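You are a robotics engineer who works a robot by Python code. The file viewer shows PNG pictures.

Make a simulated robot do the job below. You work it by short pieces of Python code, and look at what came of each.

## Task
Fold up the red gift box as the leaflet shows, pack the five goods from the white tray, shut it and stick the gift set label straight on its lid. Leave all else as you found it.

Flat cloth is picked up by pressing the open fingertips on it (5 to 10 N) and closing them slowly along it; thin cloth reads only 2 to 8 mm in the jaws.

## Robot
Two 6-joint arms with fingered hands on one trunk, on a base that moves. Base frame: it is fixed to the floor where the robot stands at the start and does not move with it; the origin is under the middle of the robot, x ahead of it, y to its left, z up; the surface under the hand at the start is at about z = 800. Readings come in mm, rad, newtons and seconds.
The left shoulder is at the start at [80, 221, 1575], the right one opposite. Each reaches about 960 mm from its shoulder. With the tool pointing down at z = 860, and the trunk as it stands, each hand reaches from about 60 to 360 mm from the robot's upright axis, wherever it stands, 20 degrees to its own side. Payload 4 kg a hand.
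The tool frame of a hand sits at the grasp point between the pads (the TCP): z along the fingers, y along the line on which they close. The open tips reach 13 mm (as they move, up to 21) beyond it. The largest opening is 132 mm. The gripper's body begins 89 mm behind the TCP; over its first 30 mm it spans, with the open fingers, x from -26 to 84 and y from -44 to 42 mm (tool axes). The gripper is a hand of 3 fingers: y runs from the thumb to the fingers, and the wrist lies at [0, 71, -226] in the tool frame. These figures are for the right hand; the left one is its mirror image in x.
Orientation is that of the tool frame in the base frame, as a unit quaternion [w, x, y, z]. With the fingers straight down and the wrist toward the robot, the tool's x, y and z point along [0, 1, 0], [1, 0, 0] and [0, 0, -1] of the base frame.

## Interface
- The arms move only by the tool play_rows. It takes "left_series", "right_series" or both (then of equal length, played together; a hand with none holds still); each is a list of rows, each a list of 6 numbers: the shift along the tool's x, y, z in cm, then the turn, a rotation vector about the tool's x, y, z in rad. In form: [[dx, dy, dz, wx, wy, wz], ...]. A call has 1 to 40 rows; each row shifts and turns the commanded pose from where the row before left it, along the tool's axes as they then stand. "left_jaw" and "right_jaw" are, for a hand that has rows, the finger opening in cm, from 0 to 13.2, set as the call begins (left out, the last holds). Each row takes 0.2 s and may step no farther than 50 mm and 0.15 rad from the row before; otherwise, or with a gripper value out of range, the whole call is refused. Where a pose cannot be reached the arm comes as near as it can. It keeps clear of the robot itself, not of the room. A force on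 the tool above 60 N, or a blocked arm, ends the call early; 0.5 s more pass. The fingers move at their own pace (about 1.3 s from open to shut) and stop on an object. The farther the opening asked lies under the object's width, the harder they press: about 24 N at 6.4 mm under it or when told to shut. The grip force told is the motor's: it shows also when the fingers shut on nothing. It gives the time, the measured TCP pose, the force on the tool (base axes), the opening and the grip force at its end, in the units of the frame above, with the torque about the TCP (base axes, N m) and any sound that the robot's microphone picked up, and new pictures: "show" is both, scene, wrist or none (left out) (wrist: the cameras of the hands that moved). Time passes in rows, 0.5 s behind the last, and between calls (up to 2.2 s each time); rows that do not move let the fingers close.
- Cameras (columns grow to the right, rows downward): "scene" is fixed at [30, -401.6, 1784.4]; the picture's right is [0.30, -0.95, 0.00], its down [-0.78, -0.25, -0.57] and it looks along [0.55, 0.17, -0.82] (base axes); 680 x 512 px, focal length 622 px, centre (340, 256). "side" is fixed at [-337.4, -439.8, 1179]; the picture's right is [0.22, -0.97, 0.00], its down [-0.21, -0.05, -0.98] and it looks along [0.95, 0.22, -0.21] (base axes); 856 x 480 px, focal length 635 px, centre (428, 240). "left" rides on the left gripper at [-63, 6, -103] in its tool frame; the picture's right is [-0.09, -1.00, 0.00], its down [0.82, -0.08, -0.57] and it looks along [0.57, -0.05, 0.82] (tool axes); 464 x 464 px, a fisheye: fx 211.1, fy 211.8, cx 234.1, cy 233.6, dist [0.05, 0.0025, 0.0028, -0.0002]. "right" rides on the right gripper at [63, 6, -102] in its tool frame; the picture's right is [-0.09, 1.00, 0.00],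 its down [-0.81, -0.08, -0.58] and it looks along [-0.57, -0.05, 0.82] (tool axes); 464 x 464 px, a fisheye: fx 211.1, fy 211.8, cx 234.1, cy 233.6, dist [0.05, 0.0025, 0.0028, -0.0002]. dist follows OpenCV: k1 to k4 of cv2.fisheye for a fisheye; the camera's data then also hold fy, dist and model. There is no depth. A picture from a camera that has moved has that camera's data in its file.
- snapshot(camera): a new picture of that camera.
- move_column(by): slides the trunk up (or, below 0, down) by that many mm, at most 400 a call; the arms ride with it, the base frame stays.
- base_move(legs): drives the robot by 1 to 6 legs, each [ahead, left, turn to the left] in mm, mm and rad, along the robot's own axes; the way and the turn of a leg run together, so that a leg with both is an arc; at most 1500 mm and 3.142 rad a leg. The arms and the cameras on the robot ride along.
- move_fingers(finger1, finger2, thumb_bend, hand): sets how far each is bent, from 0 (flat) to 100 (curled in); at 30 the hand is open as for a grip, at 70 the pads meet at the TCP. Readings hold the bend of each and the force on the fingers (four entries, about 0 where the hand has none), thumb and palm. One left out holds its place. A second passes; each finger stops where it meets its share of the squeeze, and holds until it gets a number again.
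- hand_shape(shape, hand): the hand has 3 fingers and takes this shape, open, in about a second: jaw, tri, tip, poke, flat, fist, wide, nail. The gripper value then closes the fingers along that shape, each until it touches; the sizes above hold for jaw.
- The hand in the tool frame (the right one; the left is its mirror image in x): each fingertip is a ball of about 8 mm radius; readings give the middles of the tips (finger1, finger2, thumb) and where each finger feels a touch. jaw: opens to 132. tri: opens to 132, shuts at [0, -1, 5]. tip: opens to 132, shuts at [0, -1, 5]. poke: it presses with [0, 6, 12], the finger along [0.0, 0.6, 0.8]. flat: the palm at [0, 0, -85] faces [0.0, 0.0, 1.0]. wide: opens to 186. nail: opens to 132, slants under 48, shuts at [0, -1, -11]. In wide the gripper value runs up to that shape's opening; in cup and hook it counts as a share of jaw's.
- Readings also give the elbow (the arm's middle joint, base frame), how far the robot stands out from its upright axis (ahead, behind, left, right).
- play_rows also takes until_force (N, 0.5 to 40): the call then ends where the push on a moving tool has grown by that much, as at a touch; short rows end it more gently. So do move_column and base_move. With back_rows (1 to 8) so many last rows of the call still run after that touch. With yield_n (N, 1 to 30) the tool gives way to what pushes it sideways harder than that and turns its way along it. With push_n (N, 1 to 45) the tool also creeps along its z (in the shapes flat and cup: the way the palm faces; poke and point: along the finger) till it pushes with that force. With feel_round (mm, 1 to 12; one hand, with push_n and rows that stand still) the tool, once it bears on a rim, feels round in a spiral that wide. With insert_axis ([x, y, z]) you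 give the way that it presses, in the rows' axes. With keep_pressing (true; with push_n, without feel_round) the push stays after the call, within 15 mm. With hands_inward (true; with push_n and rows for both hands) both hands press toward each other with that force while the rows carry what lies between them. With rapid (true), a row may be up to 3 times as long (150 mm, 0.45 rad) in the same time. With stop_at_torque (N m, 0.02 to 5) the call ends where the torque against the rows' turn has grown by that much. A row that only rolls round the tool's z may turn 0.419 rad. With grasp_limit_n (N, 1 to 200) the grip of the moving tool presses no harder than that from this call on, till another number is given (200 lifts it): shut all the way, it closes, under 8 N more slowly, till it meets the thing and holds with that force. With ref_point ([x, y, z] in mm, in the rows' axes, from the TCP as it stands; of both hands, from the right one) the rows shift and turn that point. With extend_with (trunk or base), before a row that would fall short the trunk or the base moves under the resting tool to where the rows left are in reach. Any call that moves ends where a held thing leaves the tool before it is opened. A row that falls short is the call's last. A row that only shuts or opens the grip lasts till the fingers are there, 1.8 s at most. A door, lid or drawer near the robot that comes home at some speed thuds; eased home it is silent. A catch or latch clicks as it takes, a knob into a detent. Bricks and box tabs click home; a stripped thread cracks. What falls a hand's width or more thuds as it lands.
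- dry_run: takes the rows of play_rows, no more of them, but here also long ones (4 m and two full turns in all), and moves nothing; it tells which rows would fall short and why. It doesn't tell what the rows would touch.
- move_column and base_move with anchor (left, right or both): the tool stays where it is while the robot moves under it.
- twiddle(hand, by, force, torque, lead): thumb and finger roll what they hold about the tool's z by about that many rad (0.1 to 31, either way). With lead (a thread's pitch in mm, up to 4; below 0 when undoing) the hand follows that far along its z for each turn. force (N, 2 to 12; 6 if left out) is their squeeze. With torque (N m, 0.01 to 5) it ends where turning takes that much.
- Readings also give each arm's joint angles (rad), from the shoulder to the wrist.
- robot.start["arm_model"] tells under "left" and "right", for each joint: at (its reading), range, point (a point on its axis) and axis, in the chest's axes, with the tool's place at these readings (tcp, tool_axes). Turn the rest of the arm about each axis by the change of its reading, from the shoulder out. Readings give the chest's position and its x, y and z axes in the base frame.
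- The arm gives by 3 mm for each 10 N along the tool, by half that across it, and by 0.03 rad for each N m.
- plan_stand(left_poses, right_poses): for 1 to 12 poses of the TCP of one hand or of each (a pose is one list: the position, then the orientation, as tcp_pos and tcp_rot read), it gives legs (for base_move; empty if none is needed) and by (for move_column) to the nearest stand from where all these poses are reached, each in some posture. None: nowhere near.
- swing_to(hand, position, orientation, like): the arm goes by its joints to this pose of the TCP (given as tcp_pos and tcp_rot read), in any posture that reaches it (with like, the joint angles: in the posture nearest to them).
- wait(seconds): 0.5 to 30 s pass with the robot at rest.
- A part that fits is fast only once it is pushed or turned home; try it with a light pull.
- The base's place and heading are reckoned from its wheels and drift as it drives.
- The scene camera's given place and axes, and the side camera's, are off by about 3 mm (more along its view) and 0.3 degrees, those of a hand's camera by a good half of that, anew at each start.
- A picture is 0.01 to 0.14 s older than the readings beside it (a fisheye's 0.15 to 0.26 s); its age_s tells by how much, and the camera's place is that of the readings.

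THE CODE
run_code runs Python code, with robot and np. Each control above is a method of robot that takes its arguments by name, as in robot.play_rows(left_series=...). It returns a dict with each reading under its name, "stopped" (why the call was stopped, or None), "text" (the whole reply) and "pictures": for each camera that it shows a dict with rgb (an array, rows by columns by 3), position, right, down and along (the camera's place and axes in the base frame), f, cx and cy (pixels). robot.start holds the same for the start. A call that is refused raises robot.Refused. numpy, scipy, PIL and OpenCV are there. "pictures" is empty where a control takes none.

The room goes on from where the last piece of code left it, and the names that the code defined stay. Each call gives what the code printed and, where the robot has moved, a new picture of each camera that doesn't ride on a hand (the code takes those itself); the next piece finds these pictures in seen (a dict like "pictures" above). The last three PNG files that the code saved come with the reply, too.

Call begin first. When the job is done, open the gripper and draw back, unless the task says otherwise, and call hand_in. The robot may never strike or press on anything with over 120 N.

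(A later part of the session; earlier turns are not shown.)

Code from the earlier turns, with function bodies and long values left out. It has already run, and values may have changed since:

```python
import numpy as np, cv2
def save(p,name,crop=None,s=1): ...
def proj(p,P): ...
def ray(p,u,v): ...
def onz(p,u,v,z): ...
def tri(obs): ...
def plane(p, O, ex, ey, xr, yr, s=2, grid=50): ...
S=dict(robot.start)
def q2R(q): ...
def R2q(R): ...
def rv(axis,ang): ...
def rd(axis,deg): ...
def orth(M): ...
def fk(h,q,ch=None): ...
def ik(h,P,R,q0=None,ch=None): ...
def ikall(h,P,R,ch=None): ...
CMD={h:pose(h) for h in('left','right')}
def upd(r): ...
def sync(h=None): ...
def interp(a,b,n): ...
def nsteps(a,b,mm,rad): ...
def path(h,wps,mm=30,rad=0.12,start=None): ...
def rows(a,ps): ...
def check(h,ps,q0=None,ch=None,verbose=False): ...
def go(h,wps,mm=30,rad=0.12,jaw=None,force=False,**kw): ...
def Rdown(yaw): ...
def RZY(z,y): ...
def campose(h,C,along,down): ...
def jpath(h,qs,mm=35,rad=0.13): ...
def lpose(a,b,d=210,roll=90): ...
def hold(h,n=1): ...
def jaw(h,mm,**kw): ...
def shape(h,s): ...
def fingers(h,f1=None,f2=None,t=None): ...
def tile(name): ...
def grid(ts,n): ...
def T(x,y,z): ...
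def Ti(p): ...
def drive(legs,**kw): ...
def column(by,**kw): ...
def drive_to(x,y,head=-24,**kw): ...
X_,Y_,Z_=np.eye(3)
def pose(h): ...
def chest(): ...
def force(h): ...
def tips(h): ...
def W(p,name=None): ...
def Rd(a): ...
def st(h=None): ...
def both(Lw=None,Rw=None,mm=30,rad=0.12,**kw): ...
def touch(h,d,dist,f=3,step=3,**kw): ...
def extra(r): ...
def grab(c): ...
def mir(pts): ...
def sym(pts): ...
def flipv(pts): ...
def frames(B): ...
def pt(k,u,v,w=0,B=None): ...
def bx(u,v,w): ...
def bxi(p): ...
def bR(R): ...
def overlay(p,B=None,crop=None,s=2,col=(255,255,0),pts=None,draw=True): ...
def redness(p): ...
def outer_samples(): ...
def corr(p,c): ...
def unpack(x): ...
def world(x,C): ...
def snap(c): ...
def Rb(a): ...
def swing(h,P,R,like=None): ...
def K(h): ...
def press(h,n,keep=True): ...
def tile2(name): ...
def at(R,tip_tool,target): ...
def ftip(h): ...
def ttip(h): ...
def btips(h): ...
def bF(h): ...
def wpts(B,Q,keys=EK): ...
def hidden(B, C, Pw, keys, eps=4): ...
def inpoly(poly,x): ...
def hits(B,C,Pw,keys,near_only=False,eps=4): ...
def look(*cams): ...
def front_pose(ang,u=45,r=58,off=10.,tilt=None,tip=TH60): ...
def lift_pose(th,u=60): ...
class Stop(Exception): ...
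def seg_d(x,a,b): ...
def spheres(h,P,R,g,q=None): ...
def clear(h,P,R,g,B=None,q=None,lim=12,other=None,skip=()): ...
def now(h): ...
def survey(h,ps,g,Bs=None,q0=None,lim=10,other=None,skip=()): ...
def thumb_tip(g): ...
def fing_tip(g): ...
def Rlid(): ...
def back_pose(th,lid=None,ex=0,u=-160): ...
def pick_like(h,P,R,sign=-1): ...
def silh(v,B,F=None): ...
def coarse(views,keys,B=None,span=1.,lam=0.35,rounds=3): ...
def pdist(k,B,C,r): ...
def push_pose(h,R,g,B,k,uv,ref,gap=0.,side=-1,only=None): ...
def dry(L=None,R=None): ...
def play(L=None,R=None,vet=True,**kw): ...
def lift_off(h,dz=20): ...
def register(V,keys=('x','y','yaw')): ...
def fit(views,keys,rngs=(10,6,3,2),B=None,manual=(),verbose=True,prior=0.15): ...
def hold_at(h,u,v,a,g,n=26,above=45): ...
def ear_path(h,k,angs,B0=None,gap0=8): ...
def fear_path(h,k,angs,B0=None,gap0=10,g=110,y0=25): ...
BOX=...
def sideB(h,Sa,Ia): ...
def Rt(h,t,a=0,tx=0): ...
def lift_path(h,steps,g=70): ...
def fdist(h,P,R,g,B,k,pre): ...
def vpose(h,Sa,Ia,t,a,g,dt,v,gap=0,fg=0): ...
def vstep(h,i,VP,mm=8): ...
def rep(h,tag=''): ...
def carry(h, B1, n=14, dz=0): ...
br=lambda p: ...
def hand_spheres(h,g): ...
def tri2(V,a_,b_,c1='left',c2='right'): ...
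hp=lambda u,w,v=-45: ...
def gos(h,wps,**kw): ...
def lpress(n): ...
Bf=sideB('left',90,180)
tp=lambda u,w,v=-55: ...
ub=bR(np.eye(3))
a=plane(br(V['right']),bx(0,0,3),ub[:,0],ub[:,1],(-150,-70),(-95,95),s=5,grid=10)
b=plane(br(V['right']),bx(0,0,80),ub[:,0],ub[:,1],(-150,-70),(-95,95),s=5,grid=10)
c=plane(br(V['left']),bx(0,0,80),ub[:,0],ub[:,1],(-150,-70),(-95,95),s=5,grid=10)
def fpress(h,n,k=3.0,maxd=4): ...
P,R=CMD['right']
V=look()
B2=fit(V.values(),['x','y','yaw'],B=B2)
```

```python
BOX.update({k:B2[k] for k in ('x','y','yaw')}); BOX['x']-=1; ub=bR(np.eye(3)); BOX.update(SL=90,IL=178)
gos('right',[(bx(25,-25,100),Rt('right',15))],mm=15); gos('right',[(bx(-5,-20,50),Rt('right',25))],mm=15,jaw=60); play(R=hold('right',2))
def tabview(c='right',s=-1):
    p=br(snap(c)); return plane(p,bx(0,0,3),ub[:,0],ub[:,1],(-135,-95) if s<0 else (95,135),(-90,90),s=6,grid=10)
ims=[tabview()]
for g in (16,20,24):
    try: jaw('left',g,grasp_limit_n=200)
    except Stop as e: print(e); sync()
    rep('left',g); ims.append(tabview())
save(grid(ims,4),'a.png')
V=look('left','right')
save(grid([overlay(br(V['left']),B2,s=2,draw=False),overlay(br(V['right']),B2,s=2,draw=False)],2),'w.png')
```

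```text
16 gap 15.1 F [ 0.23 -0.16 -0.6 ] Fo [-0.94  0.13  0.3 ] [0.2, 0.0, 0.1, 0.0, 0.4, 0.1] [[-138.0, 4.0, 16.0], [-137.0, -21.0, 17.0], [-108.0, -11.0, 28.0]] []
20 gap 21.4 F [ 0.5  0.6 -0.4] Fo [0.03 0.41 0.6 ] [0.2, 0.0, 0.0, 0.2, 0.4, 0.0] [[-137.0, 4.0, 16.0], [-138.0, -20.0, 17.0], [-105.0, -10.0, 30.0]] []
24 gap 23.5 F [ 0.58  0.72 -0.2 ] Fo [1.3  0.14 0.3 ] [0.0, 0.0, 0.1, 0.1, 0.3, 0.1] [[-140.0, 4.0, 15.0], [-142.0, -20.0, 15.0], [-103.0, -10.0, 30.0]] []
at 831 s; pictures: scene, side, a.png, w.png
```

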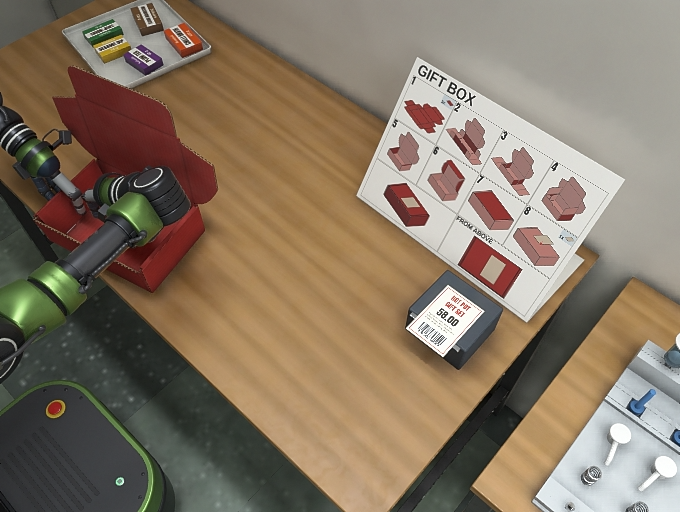

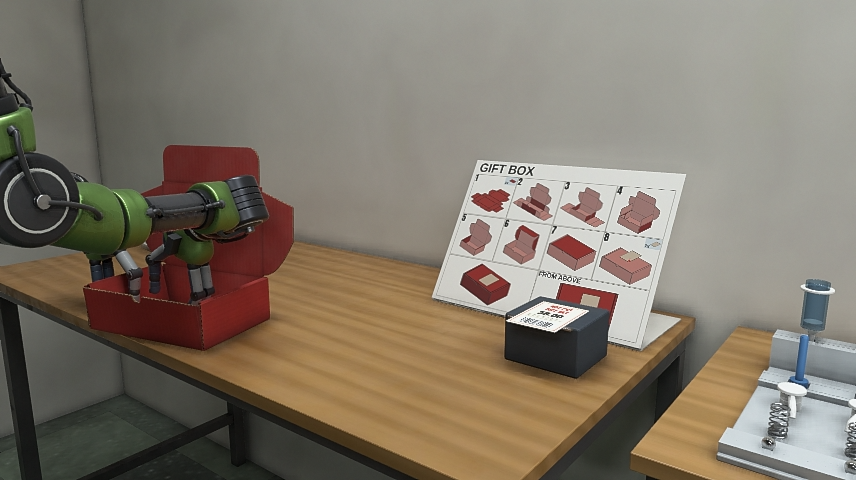

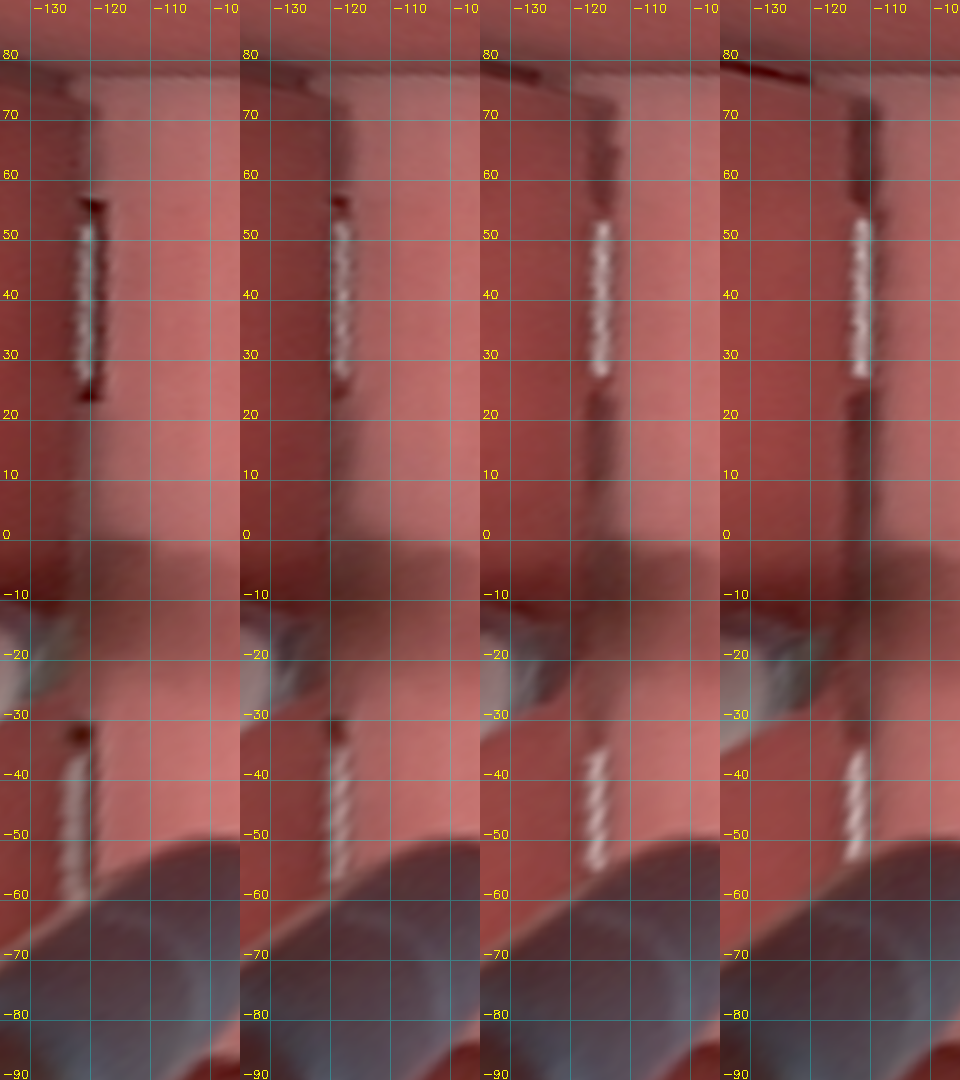

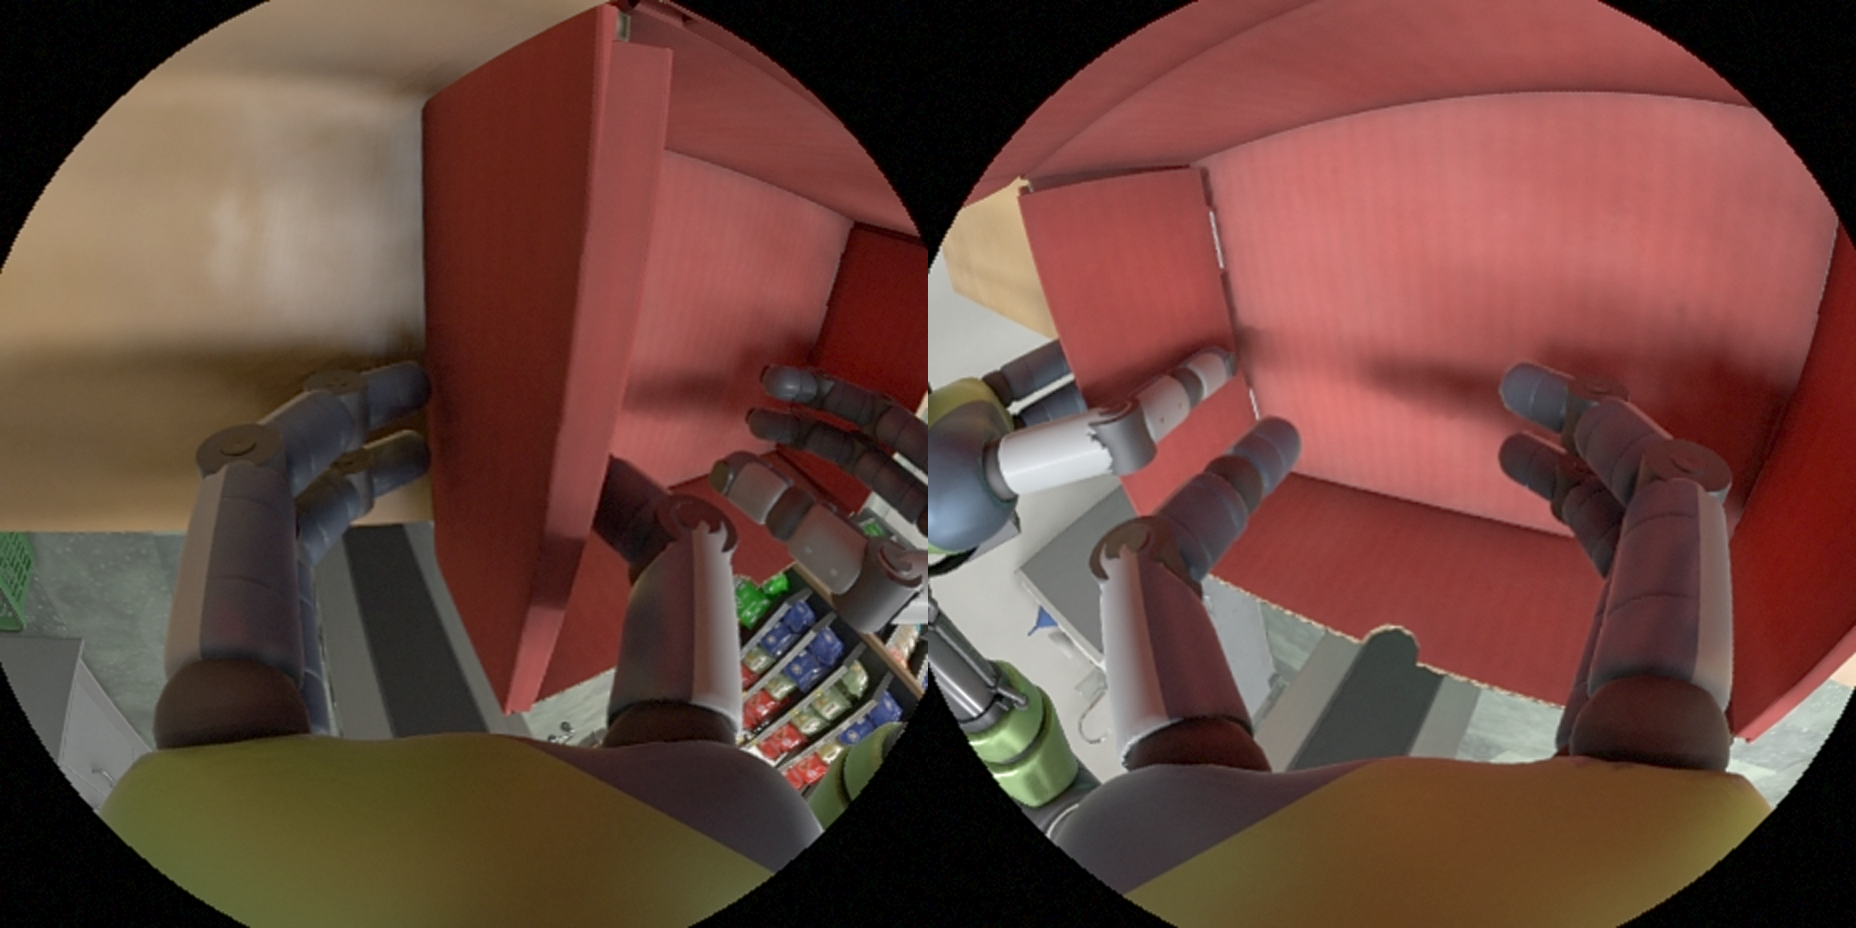

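```python
sync('left'); jaw('left',0,grasp_limit_n=8); play(L=hold('left',3)); rep('left','8N')
V=look(); a,b=register(V)
BOX.update({k:(b[k]) for k in ('x','y','yaw')}); BOX['x']-=1.5; ub=bR(np.eye(3))
RR=Rt('right',35); tp=lambda u,w,v=-48: at(RR,thumb_tip(30),bx(u,v,w))
pp=[tp(-60,60),tp(-100,46),tp(-108,42)]
survey('right',pp,30,other=now('left'),lim=6)
RL=Rt('left',18); lp=lambda u,w,v=-6: at(RL,thumb_tip(0),bx(u,v,w))
survey('left',[lp(-117,100),lp(-117,86)],0,other=spheres('right',*pp[-1],30),lim=8)
gos('right',pp[:2],mm=10,jaw=30); play(R=hold('right',2)); rep('right')
V=look('left','right')
save(grid([overlay(br(V['left']),BOX,s=2,draw=False),overlay(br(V['right']),BOX,s=2,draw=True)],2),'w.png')
```

```text
8N gap 12.6 F [-0.54 -0.4  -0.2 ] Fo [-0.01 -0.51 -0.1 ] [2.6, 2.0, 0.0, 0.0, 4.6, 0.0] [[-132.0, 3.0, 18.0], [-133.0, -21.0, 19.0], [-110.0, -11.0, 28.0]] []
fit {'x': (-442.8, 0.2), 'y': (458.9, 0.3), 'yaw': (12.0, 0.2)} n [55, 32]
fit {'x': (-437.6, 0.3), 'y': (461.8, 0.3), 'yaw': (13.2, 0.1)} n [228, 213]
0 [-38. -48.  49.] e0 m0.40 [-0.2  0.   1.4  1.3 -1.6  1.4] {}
1 [-78. -48.  35.] e0 m0.51 [-0.3  0.   1.4  1.3 -1.5  1.4] {'t1-other': 2.6, 't2-other': 1.4}
2 [-86. -48.  31.] e0 m0.54 [-0.3  0.   1.3  1.3 -1.5  1.4] {'fa2-base': 2.7, 'fa3-base': 3.1, 'fb2-base': 2.7, 'fb3-base': 3.1, 't2-FL': 3.4, 't2-TL': 3.4, 't2-IL': 0.4, 'fa2-table': 5.7, 'fb2-table': 5.7, 't1-other': 0.5, 't2-other': 1.5}
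0 [-127.   -6.  101.] e0 m0.46 [ 0.1 -0.2  1.9 -2.1  1.5 -1.4] {'fa3-other': 6.3}
1 [-127.   -6.   87.] e0 m0.48 [ 0.1 -0.2  1.9 -2.1  1.5 -1.4] {'fa3-FL': 7.5, 'cam-LL': 7.6, 'fa3-SL': -1.1, 'fb3-SL': -1.1, 't2-SL': 3.1, 'fa3-TL': -0.1, 'fb3-TL': -0.1, 't2-TL': -0.3, 'fa3-IL': 4.7, 'fb3-IL': 4.7, 't2-IL': 0.9, 'fa3-other': 7.7, 't2-other': 7.3}
 gap 29.7 F [-0.24 -0.35 -0.5 ] Fo [-0.03 -1.43 -0.4 ] [0.0, 0.0, 0.0, 0.0, 0.0, 0.0] [[-61.0, -35.0, 19.0], [-62.0, -60.0, 18.0], [-101.0, -48.0, 47.0]] []
at 836 s; pictures: scene, side, w.png
```

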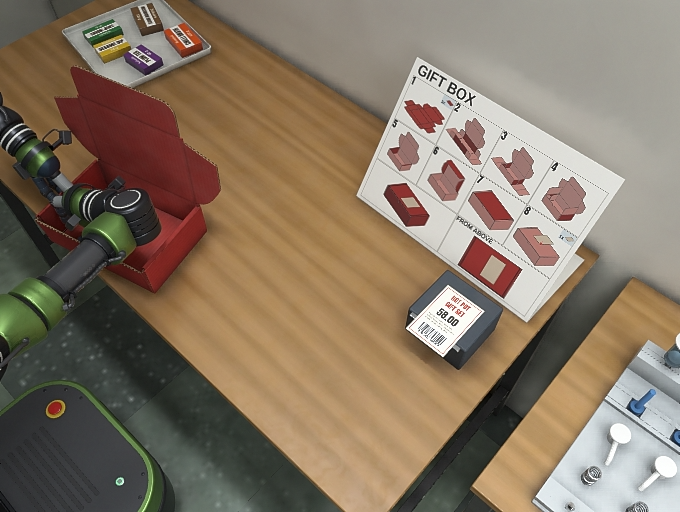

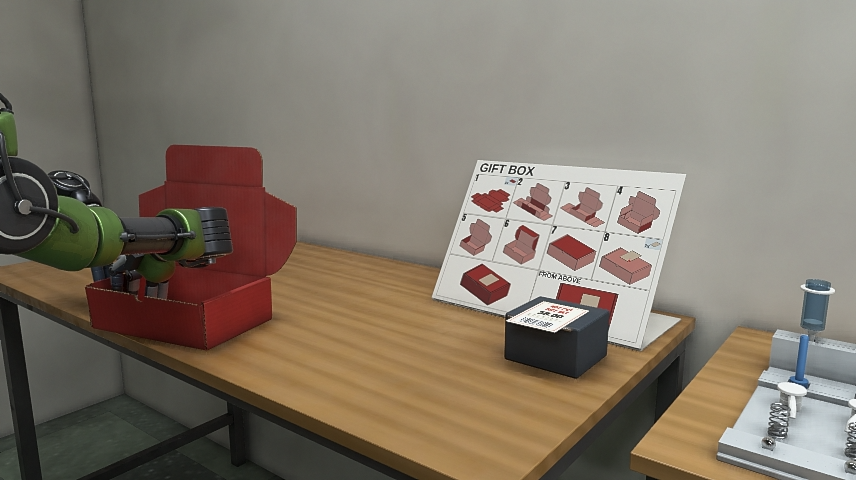

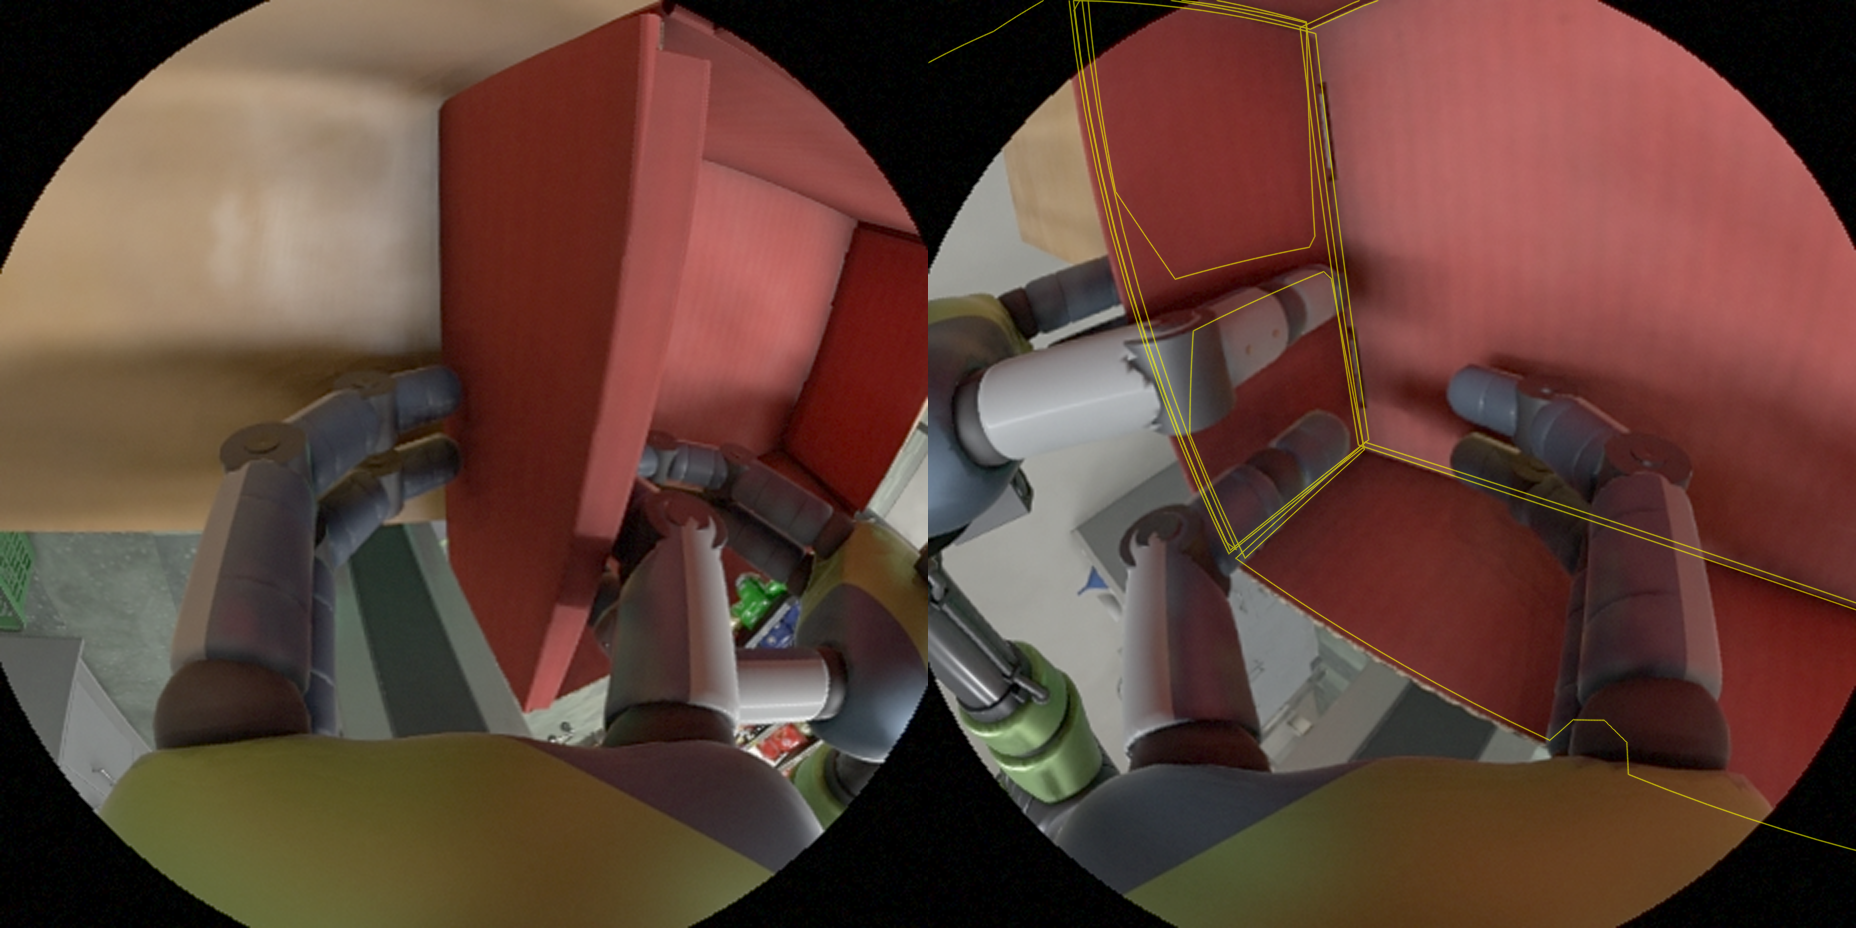

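```python
c=bx(2,0,0); BOX.update(x=c[0],y=c[1])
for u in (-107,-109,-111,-113):
    gos('right',[tp(u,41)],mm=2); play(R=hold('right',1)); print(u,S['right_finger forces'],btips('right').round(1).tolist())
    if S['right_finger forces'][4]>0.5: break
P,R=CMD['right']; gos('right',[(P+[0,0,-4.5],R)],mm=1.5); rep('right','floor')
```

```text
-107 [0.0, 0.0, 0.0, 0.1, 0.0, 0.0] [[-68.4, -35.6, 14.3], [-69.2, -60.0, 13.8], [-108.3, -48.1, 41.8]]
-109 [0.0, 0.1, 0.0, 0.0, 0.0, 0.0] [[-70.8, -35.3, 12.6], [-71.7, -59.7, 12.1], [-110.8, -47.7, 40.1]]
-111 [0.0, 0.0, 0.0, 0.1, 0.1, 0.1] [[-73.3, -34.9, 14.6], [-74.1, -59.3, 14.1], [-113.2, -47.4, 42.1]]
-113 [0.1, 0.1, 0.0, 0.0, 0.7, 0.0] [[-73.9, -34.7, 14.2], [-74.7, -59.1, 13.6], [-113.7, -47.2, 41.8]]
floor gap 29.2 F [ 0.39 -0.44  2.3 ] Fo [-1.12 -0.52 -0.5 ] [1.0, 1.4, 0.0, 0.0, 0.8, 0.0] [[-75.0, -35.0, 11.0], [-75.0, -59.0, 10.0], [-113.0, -47.0, 38.0]] []
at 841 s; pictures: scene, side
```

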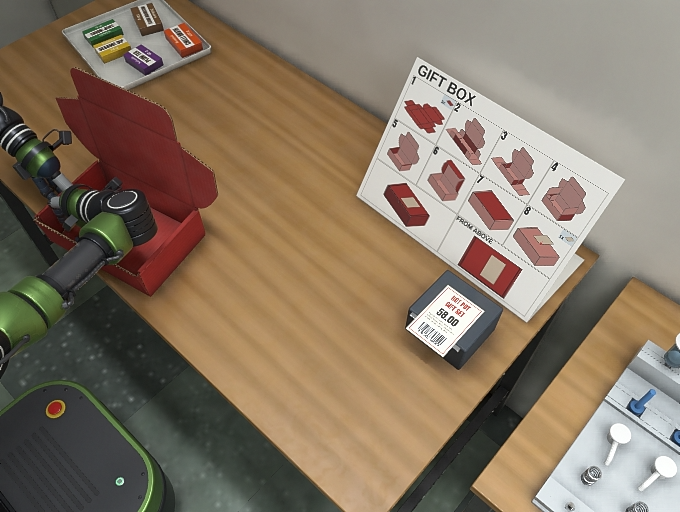

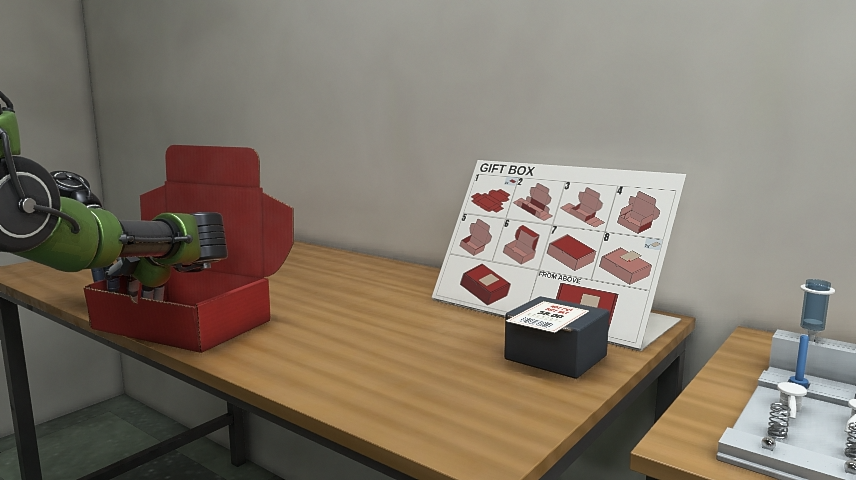

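```python
P,R=CMD['right']; gos('right',[(P+[0,0,-2.5],R)],mm=1.5); rep('right','floor')
sync('left')
try: jaw('left',36,grasp_limit_n=200)
except Stop as e: print(e); sync()
P,R=CMD['left']
gos('left',[(P+ub@[-1,0,30],Rt('left',15)),(P+ub@[-5,2,85],Rt('left',18))],mm=8); play(L=hold('left',1)); rep('left'); rep('right')
gos('left',[(CMD['left'][0],None)],jaw=2); play(L=hold('left',3))
V=look(); a,b=register(V)
ub=bR(np.eye(3))
c=plane(br(V['left']),bx(0,0,79),ub[:,0],ub[:,1],(-150,-90),(-95,95),s=5,grid=10)
d=plane(br(V['right']),bx(0,0,3),ub[:,0],ub[:,1],(-150,-90),(-95,95),s=5,grid=10)
save(grid([c,d],2),'a.png')
save(grid([overlay(br(V['left']),b,s=2),overlay(br(V['right']),b,s=2,draw=False)],2),'w.png'); rep('left'); rep('right')
```

```text
floor gap 29.4 F [ 1.7 -0.9  8. ] Fo [-2.46  1.67  0.1 ] [3.5, 4.3, 0.0, 0.0, 0.0, 0.0] [[-77.0, -35.0, 10.0], [-77.0, -58.0, 10.0], [-115.0, -47.0, 36.0]] []
 gap 35.2 F [ 0.15 -0.79  0.6 ] Fo [-0.37 -1.8  11.7 ] [0.0, 0.0, 0.1, 0.0, 0.0, 0.0] [[-158.0, 6.0, 98.0], [-157.0, -20.0, 97.0], [-108.0, -7.0, 115.0]] []
 gap 30.3 F [-0.37 -1.8  11.7 ] Fo [ 0.15 -0.79  0.6 ] [5.1, 7.0, 0.0, 0.0, 2.2, 0.0] [[-77.0, -34.0, 11.0], [-77.0, -59.0, 11.0], [-116.0, -47.0, 39.0]] []
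fit {'x': (-440.7, 0.3), 'y': (457.2, 0.6), 'yaw': (11.6, 0.2)} n [93, 31]
fit {'x': (-436.6, 0.3), 'y': (457.0, 0.3), 'yaw': (11.2, 0.1)} n [223, 224]
 gap 0.0 F [-0.33  0.14 -0.5 ] Fo [-1.17 -0.83 12.  ] [0.1, 0.0, 0.0, 0.1, 0.0, 0.0] [[-137.0, 5.0, 106.0], [-136.0, -19.0, 105.0], [-134.0, -6.0, 110.0]] []
 gap 31.3 F [-1.17 -0.83 12.  ] Fo [-0.33  0.14 -0.5 ] [5.0, 6.7, 0.0, 0.0, 1.1, 0.1] [[-76.0, -34.0, 11.0], [-77.0, -58.0, 10.0], [-115.0, -47.0, 39.0]] []
at 850 s; pictures: scene, side, a.png, w.png
```

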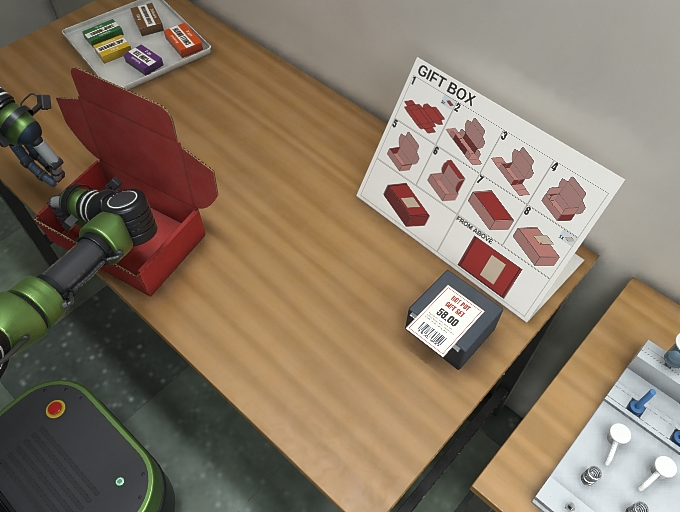

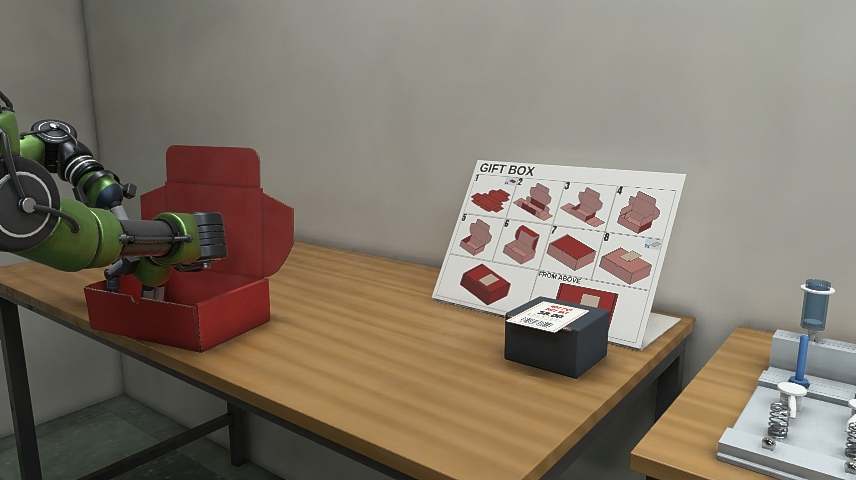

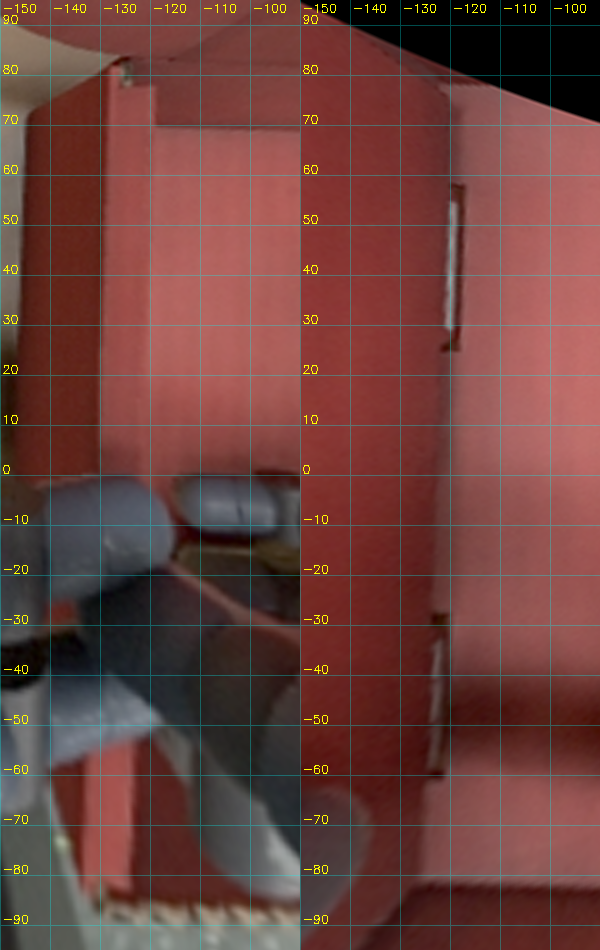

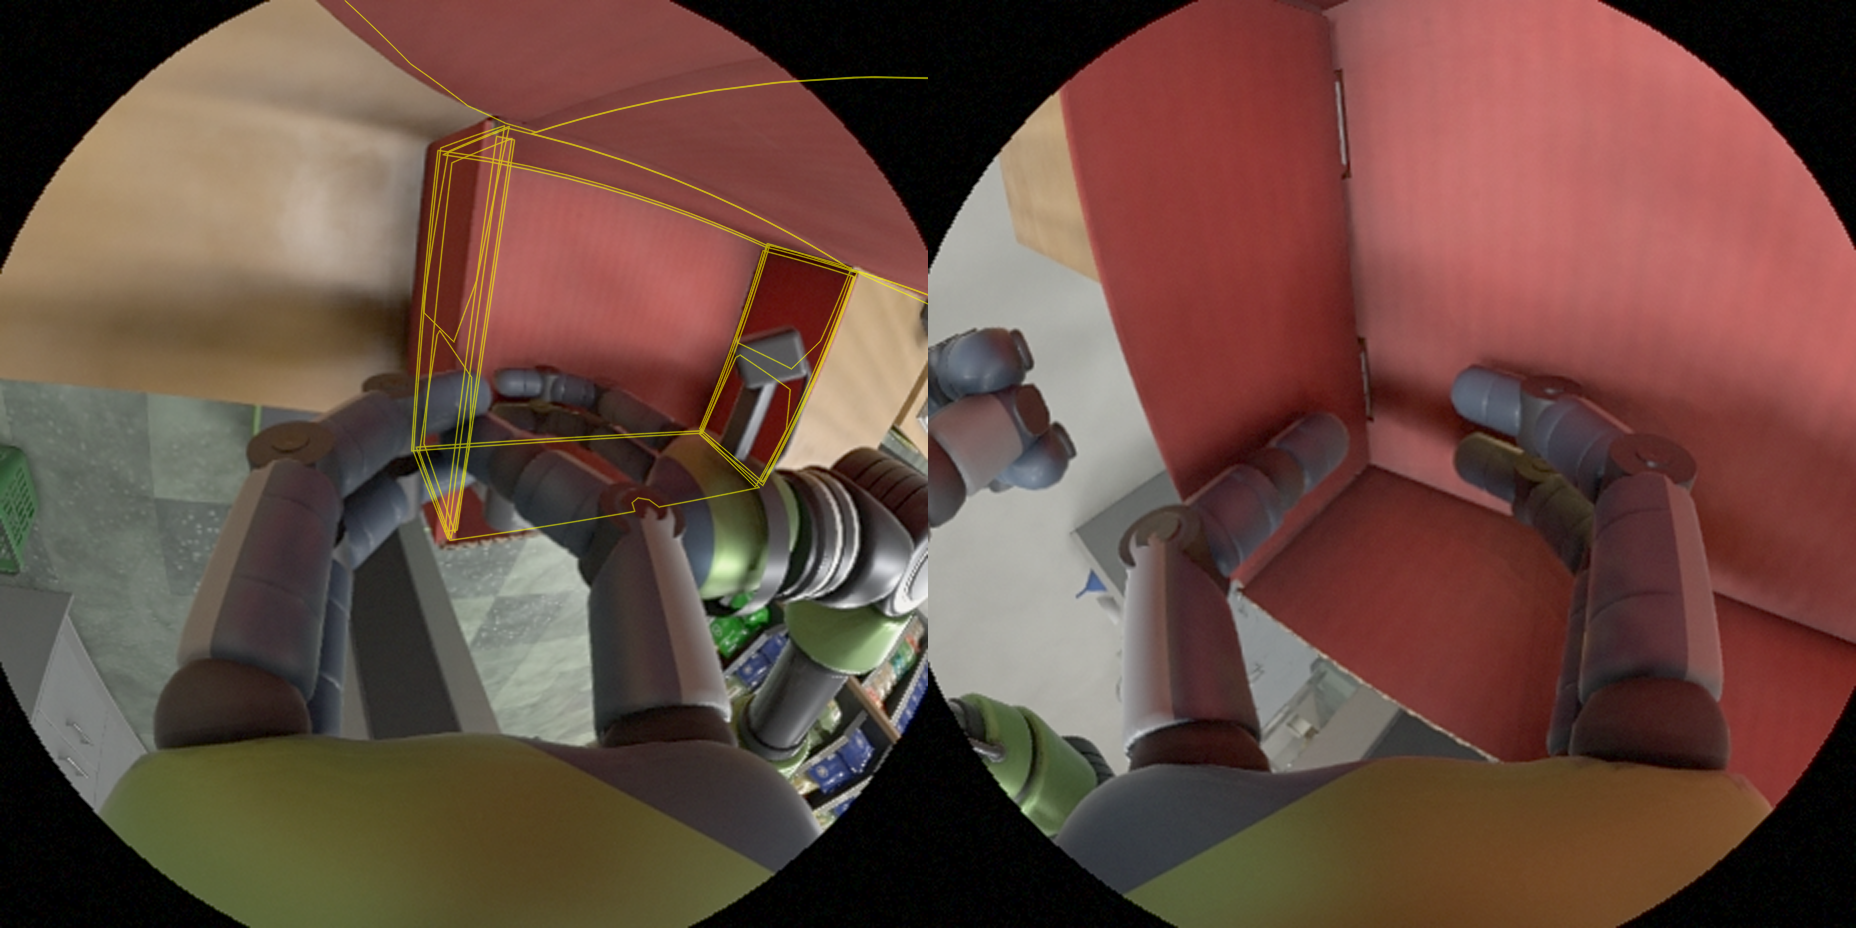

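```python
jaw('left',8); play(L=hold('left',2)); sync('left'); print(S['left_fingertips'],S['left_finger_gap'])
tt=np.array(S['left_fingertips'][2]); RL=Rt('left',20); lp=lambda u,w,v=-7: at(RL,tt,bx(u,v,w))
gos('left',[lp(-121.5,98)],mm=5); play(L=hold('left',2)); rep('left','above')
touch('left',-Z_,14,3,step=2); sync('left'); rep('left','touch'); print(S.get('left_touch'))
V=look('left','right')
save(grid([overlay(br(V['left']),b,s=2,draw=False),overlay(br(V['right']),b,s=2,draw=False)],2),'w.png'); rep('right')
```

```text
[[-12.5, 12.7, 4.9], [12.7, 11.7, 5.7], [-0.3, -12.6, 4.6]] 6.7
above gap 6.7 F [-0.29  0.96 -0.5 ] Fo [ 0.66 -0.28 11.4 ] [0.0, 0.0, 0.0, 0.1, 0.0, 0.0] [[-145.0, 7.0, 90.0], [-144.0, -19.0, 90.0], [-121.0, -5.0, 99.0]] []
  >> stopped in row 7 (left hand): the force on the tool changed by as much as was asked; the commanded pose now lies on the row's line, as far along as the tool got []
touch gap 6.8 F [-0.67 -0.74  1.  ] Fo [-0.9 -1.7  6.4] [0.1, 0.1, 0.0, 0.1, 1.2, 0.0] [[-144.0, 6.0, 79.0], [-143.0, -19.0, 79.0], [-121.0, -6.0, 88.0]] []
[None, None, [-0.5, -7.9, 11.1]]
 gap 30.4 F [-0.9 -1.7  6.4] Fo [-0.67 -0.74  1.  ] [3.2, 3.4, 0.0, 0.1, 1.3, 0.0] [[-74.0, -35.0, 10.0], [-74.0, -60.0, 10.0], [-113.0, -48.0, 40.0]] []
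at 856 s; pictures: scene, side, w.png
```

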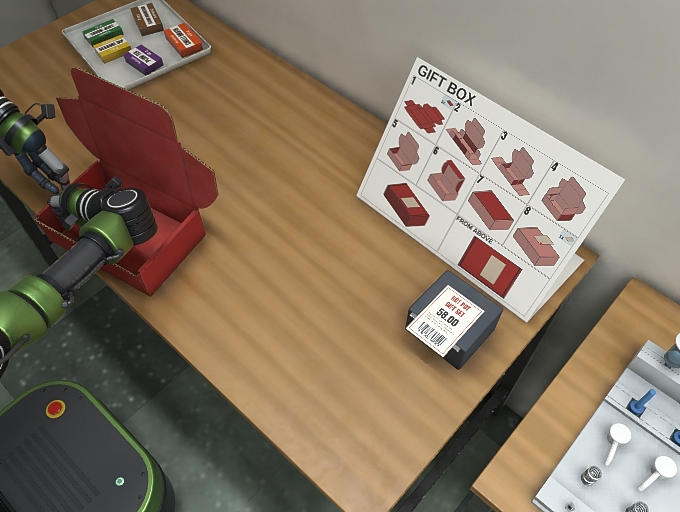

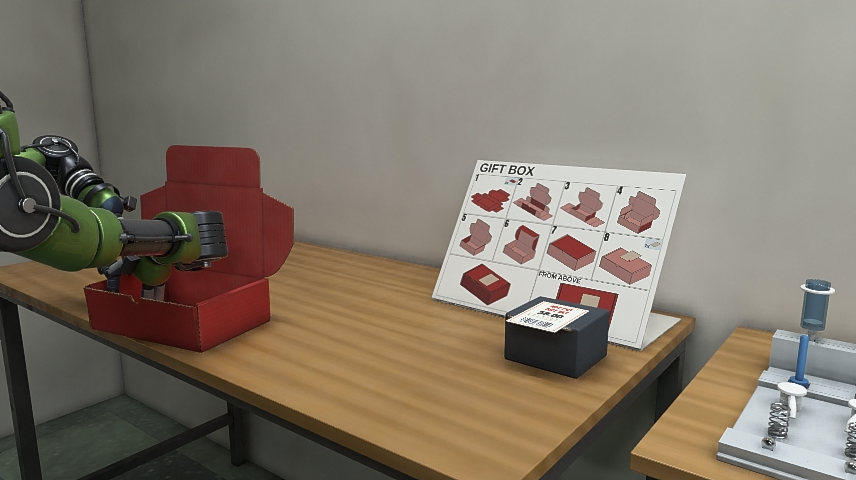

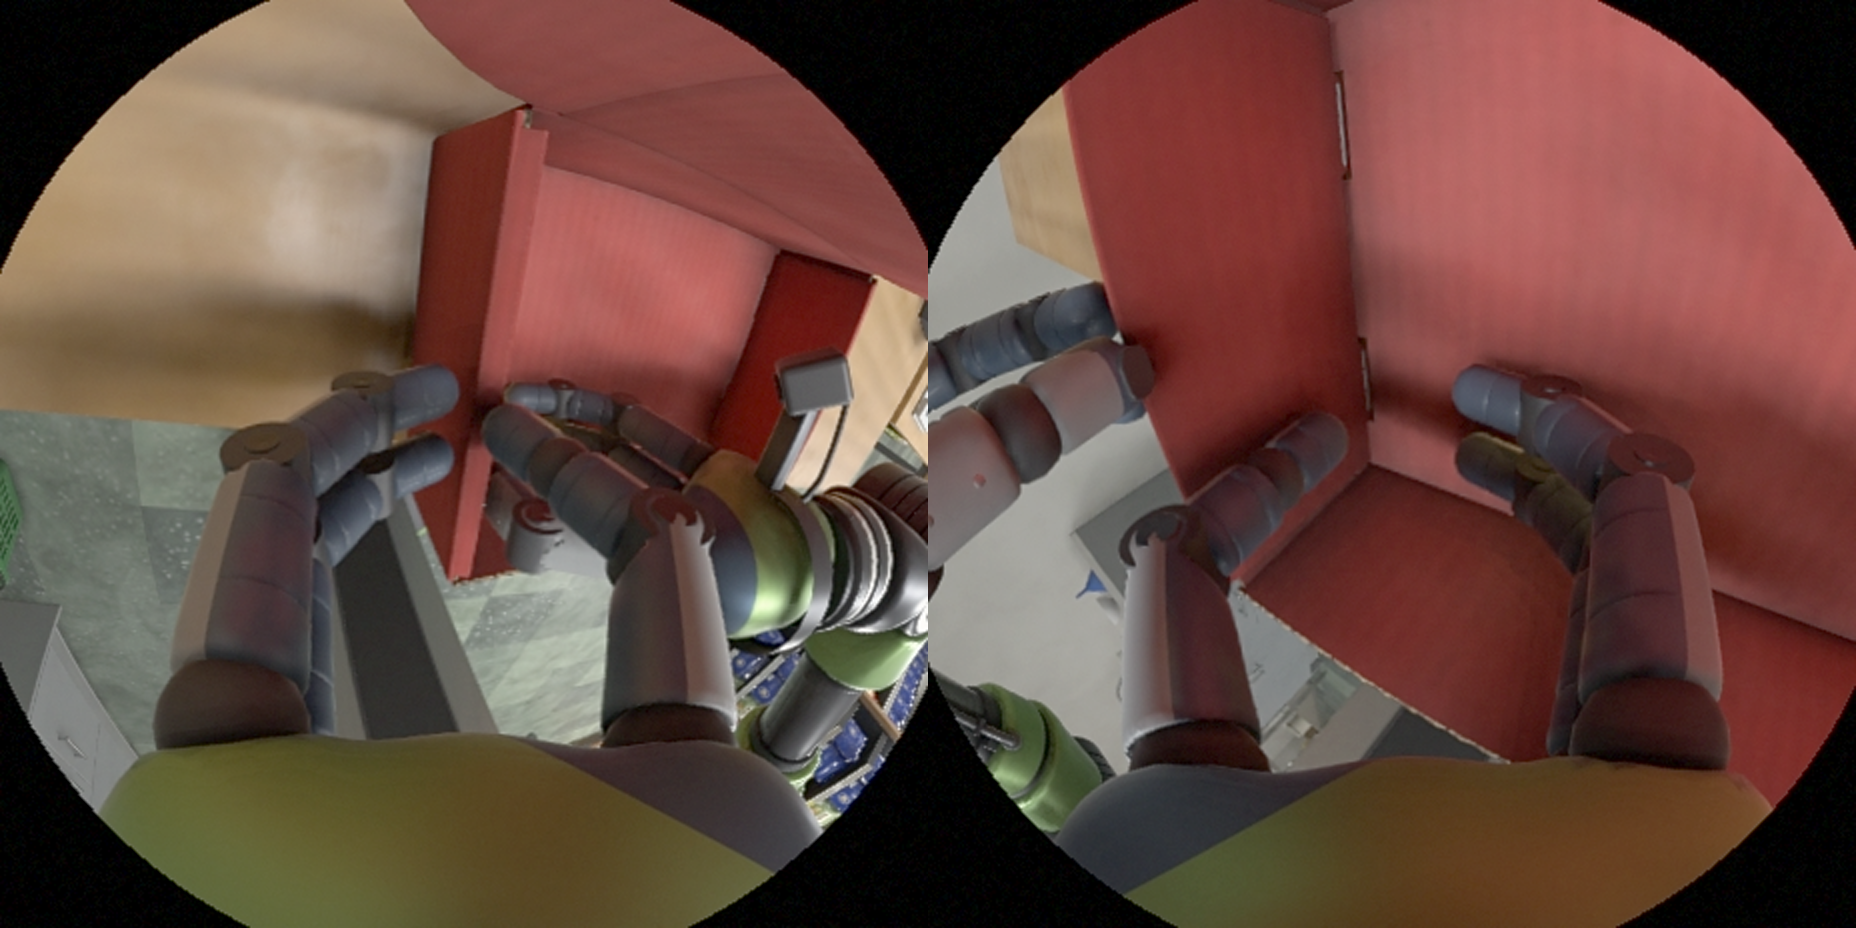

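```python
import inspect
V=look('left','right','scene','side')
print(BOX)
rep('left','L'); rep('right','R')
```

```text
{'x': np.float64(-437.1832665619952), 'y': np.float64(462.2299534634085), 'yaw': np.float64(13.231571730058112), 'F': np.float64(85.86308453237234), 'B': np.float64(87.98912978946419), 'FR': 92, 'FL': 92, 'BR': 96, 'BL': 86, 'lid': np.float64(-0.8268561739875631), 'tuck': 0, 'LR': np.float64(0.0), 'LL': 0, 'SR': 90, 'TR': np.float64(0.0), 'IR': 178, 'SL': 90, 'TL': np.float64(0.0), 'IL': 178, 'rx': 0, 'z': 801.5}
L gap 6.8 F [-0.67 -0.74  1.  ] Fo [-0.9 -1.7  6.4] [0.1, 0.1, 0.0, 0.1, 1.2, 0.0] [[-144.0, 6.0, 79.0], [-143.0, -19.0, 79.0], [-121.0, -6.0, 88.0]] []
R gap 30.4 F [-0.9 -1.7  6.4] Fo [-0.67 -0.74  1.  ] [3.2, 3.4, 0.0, 0.1, 1.3, 0.0] [[-74.0, -35.0, 10.0], [-74.0, -60.0, 10.0], [-113.0, -48.0, 40.0]] []
at 856 s; pictures: none, as the robot has not moved
```

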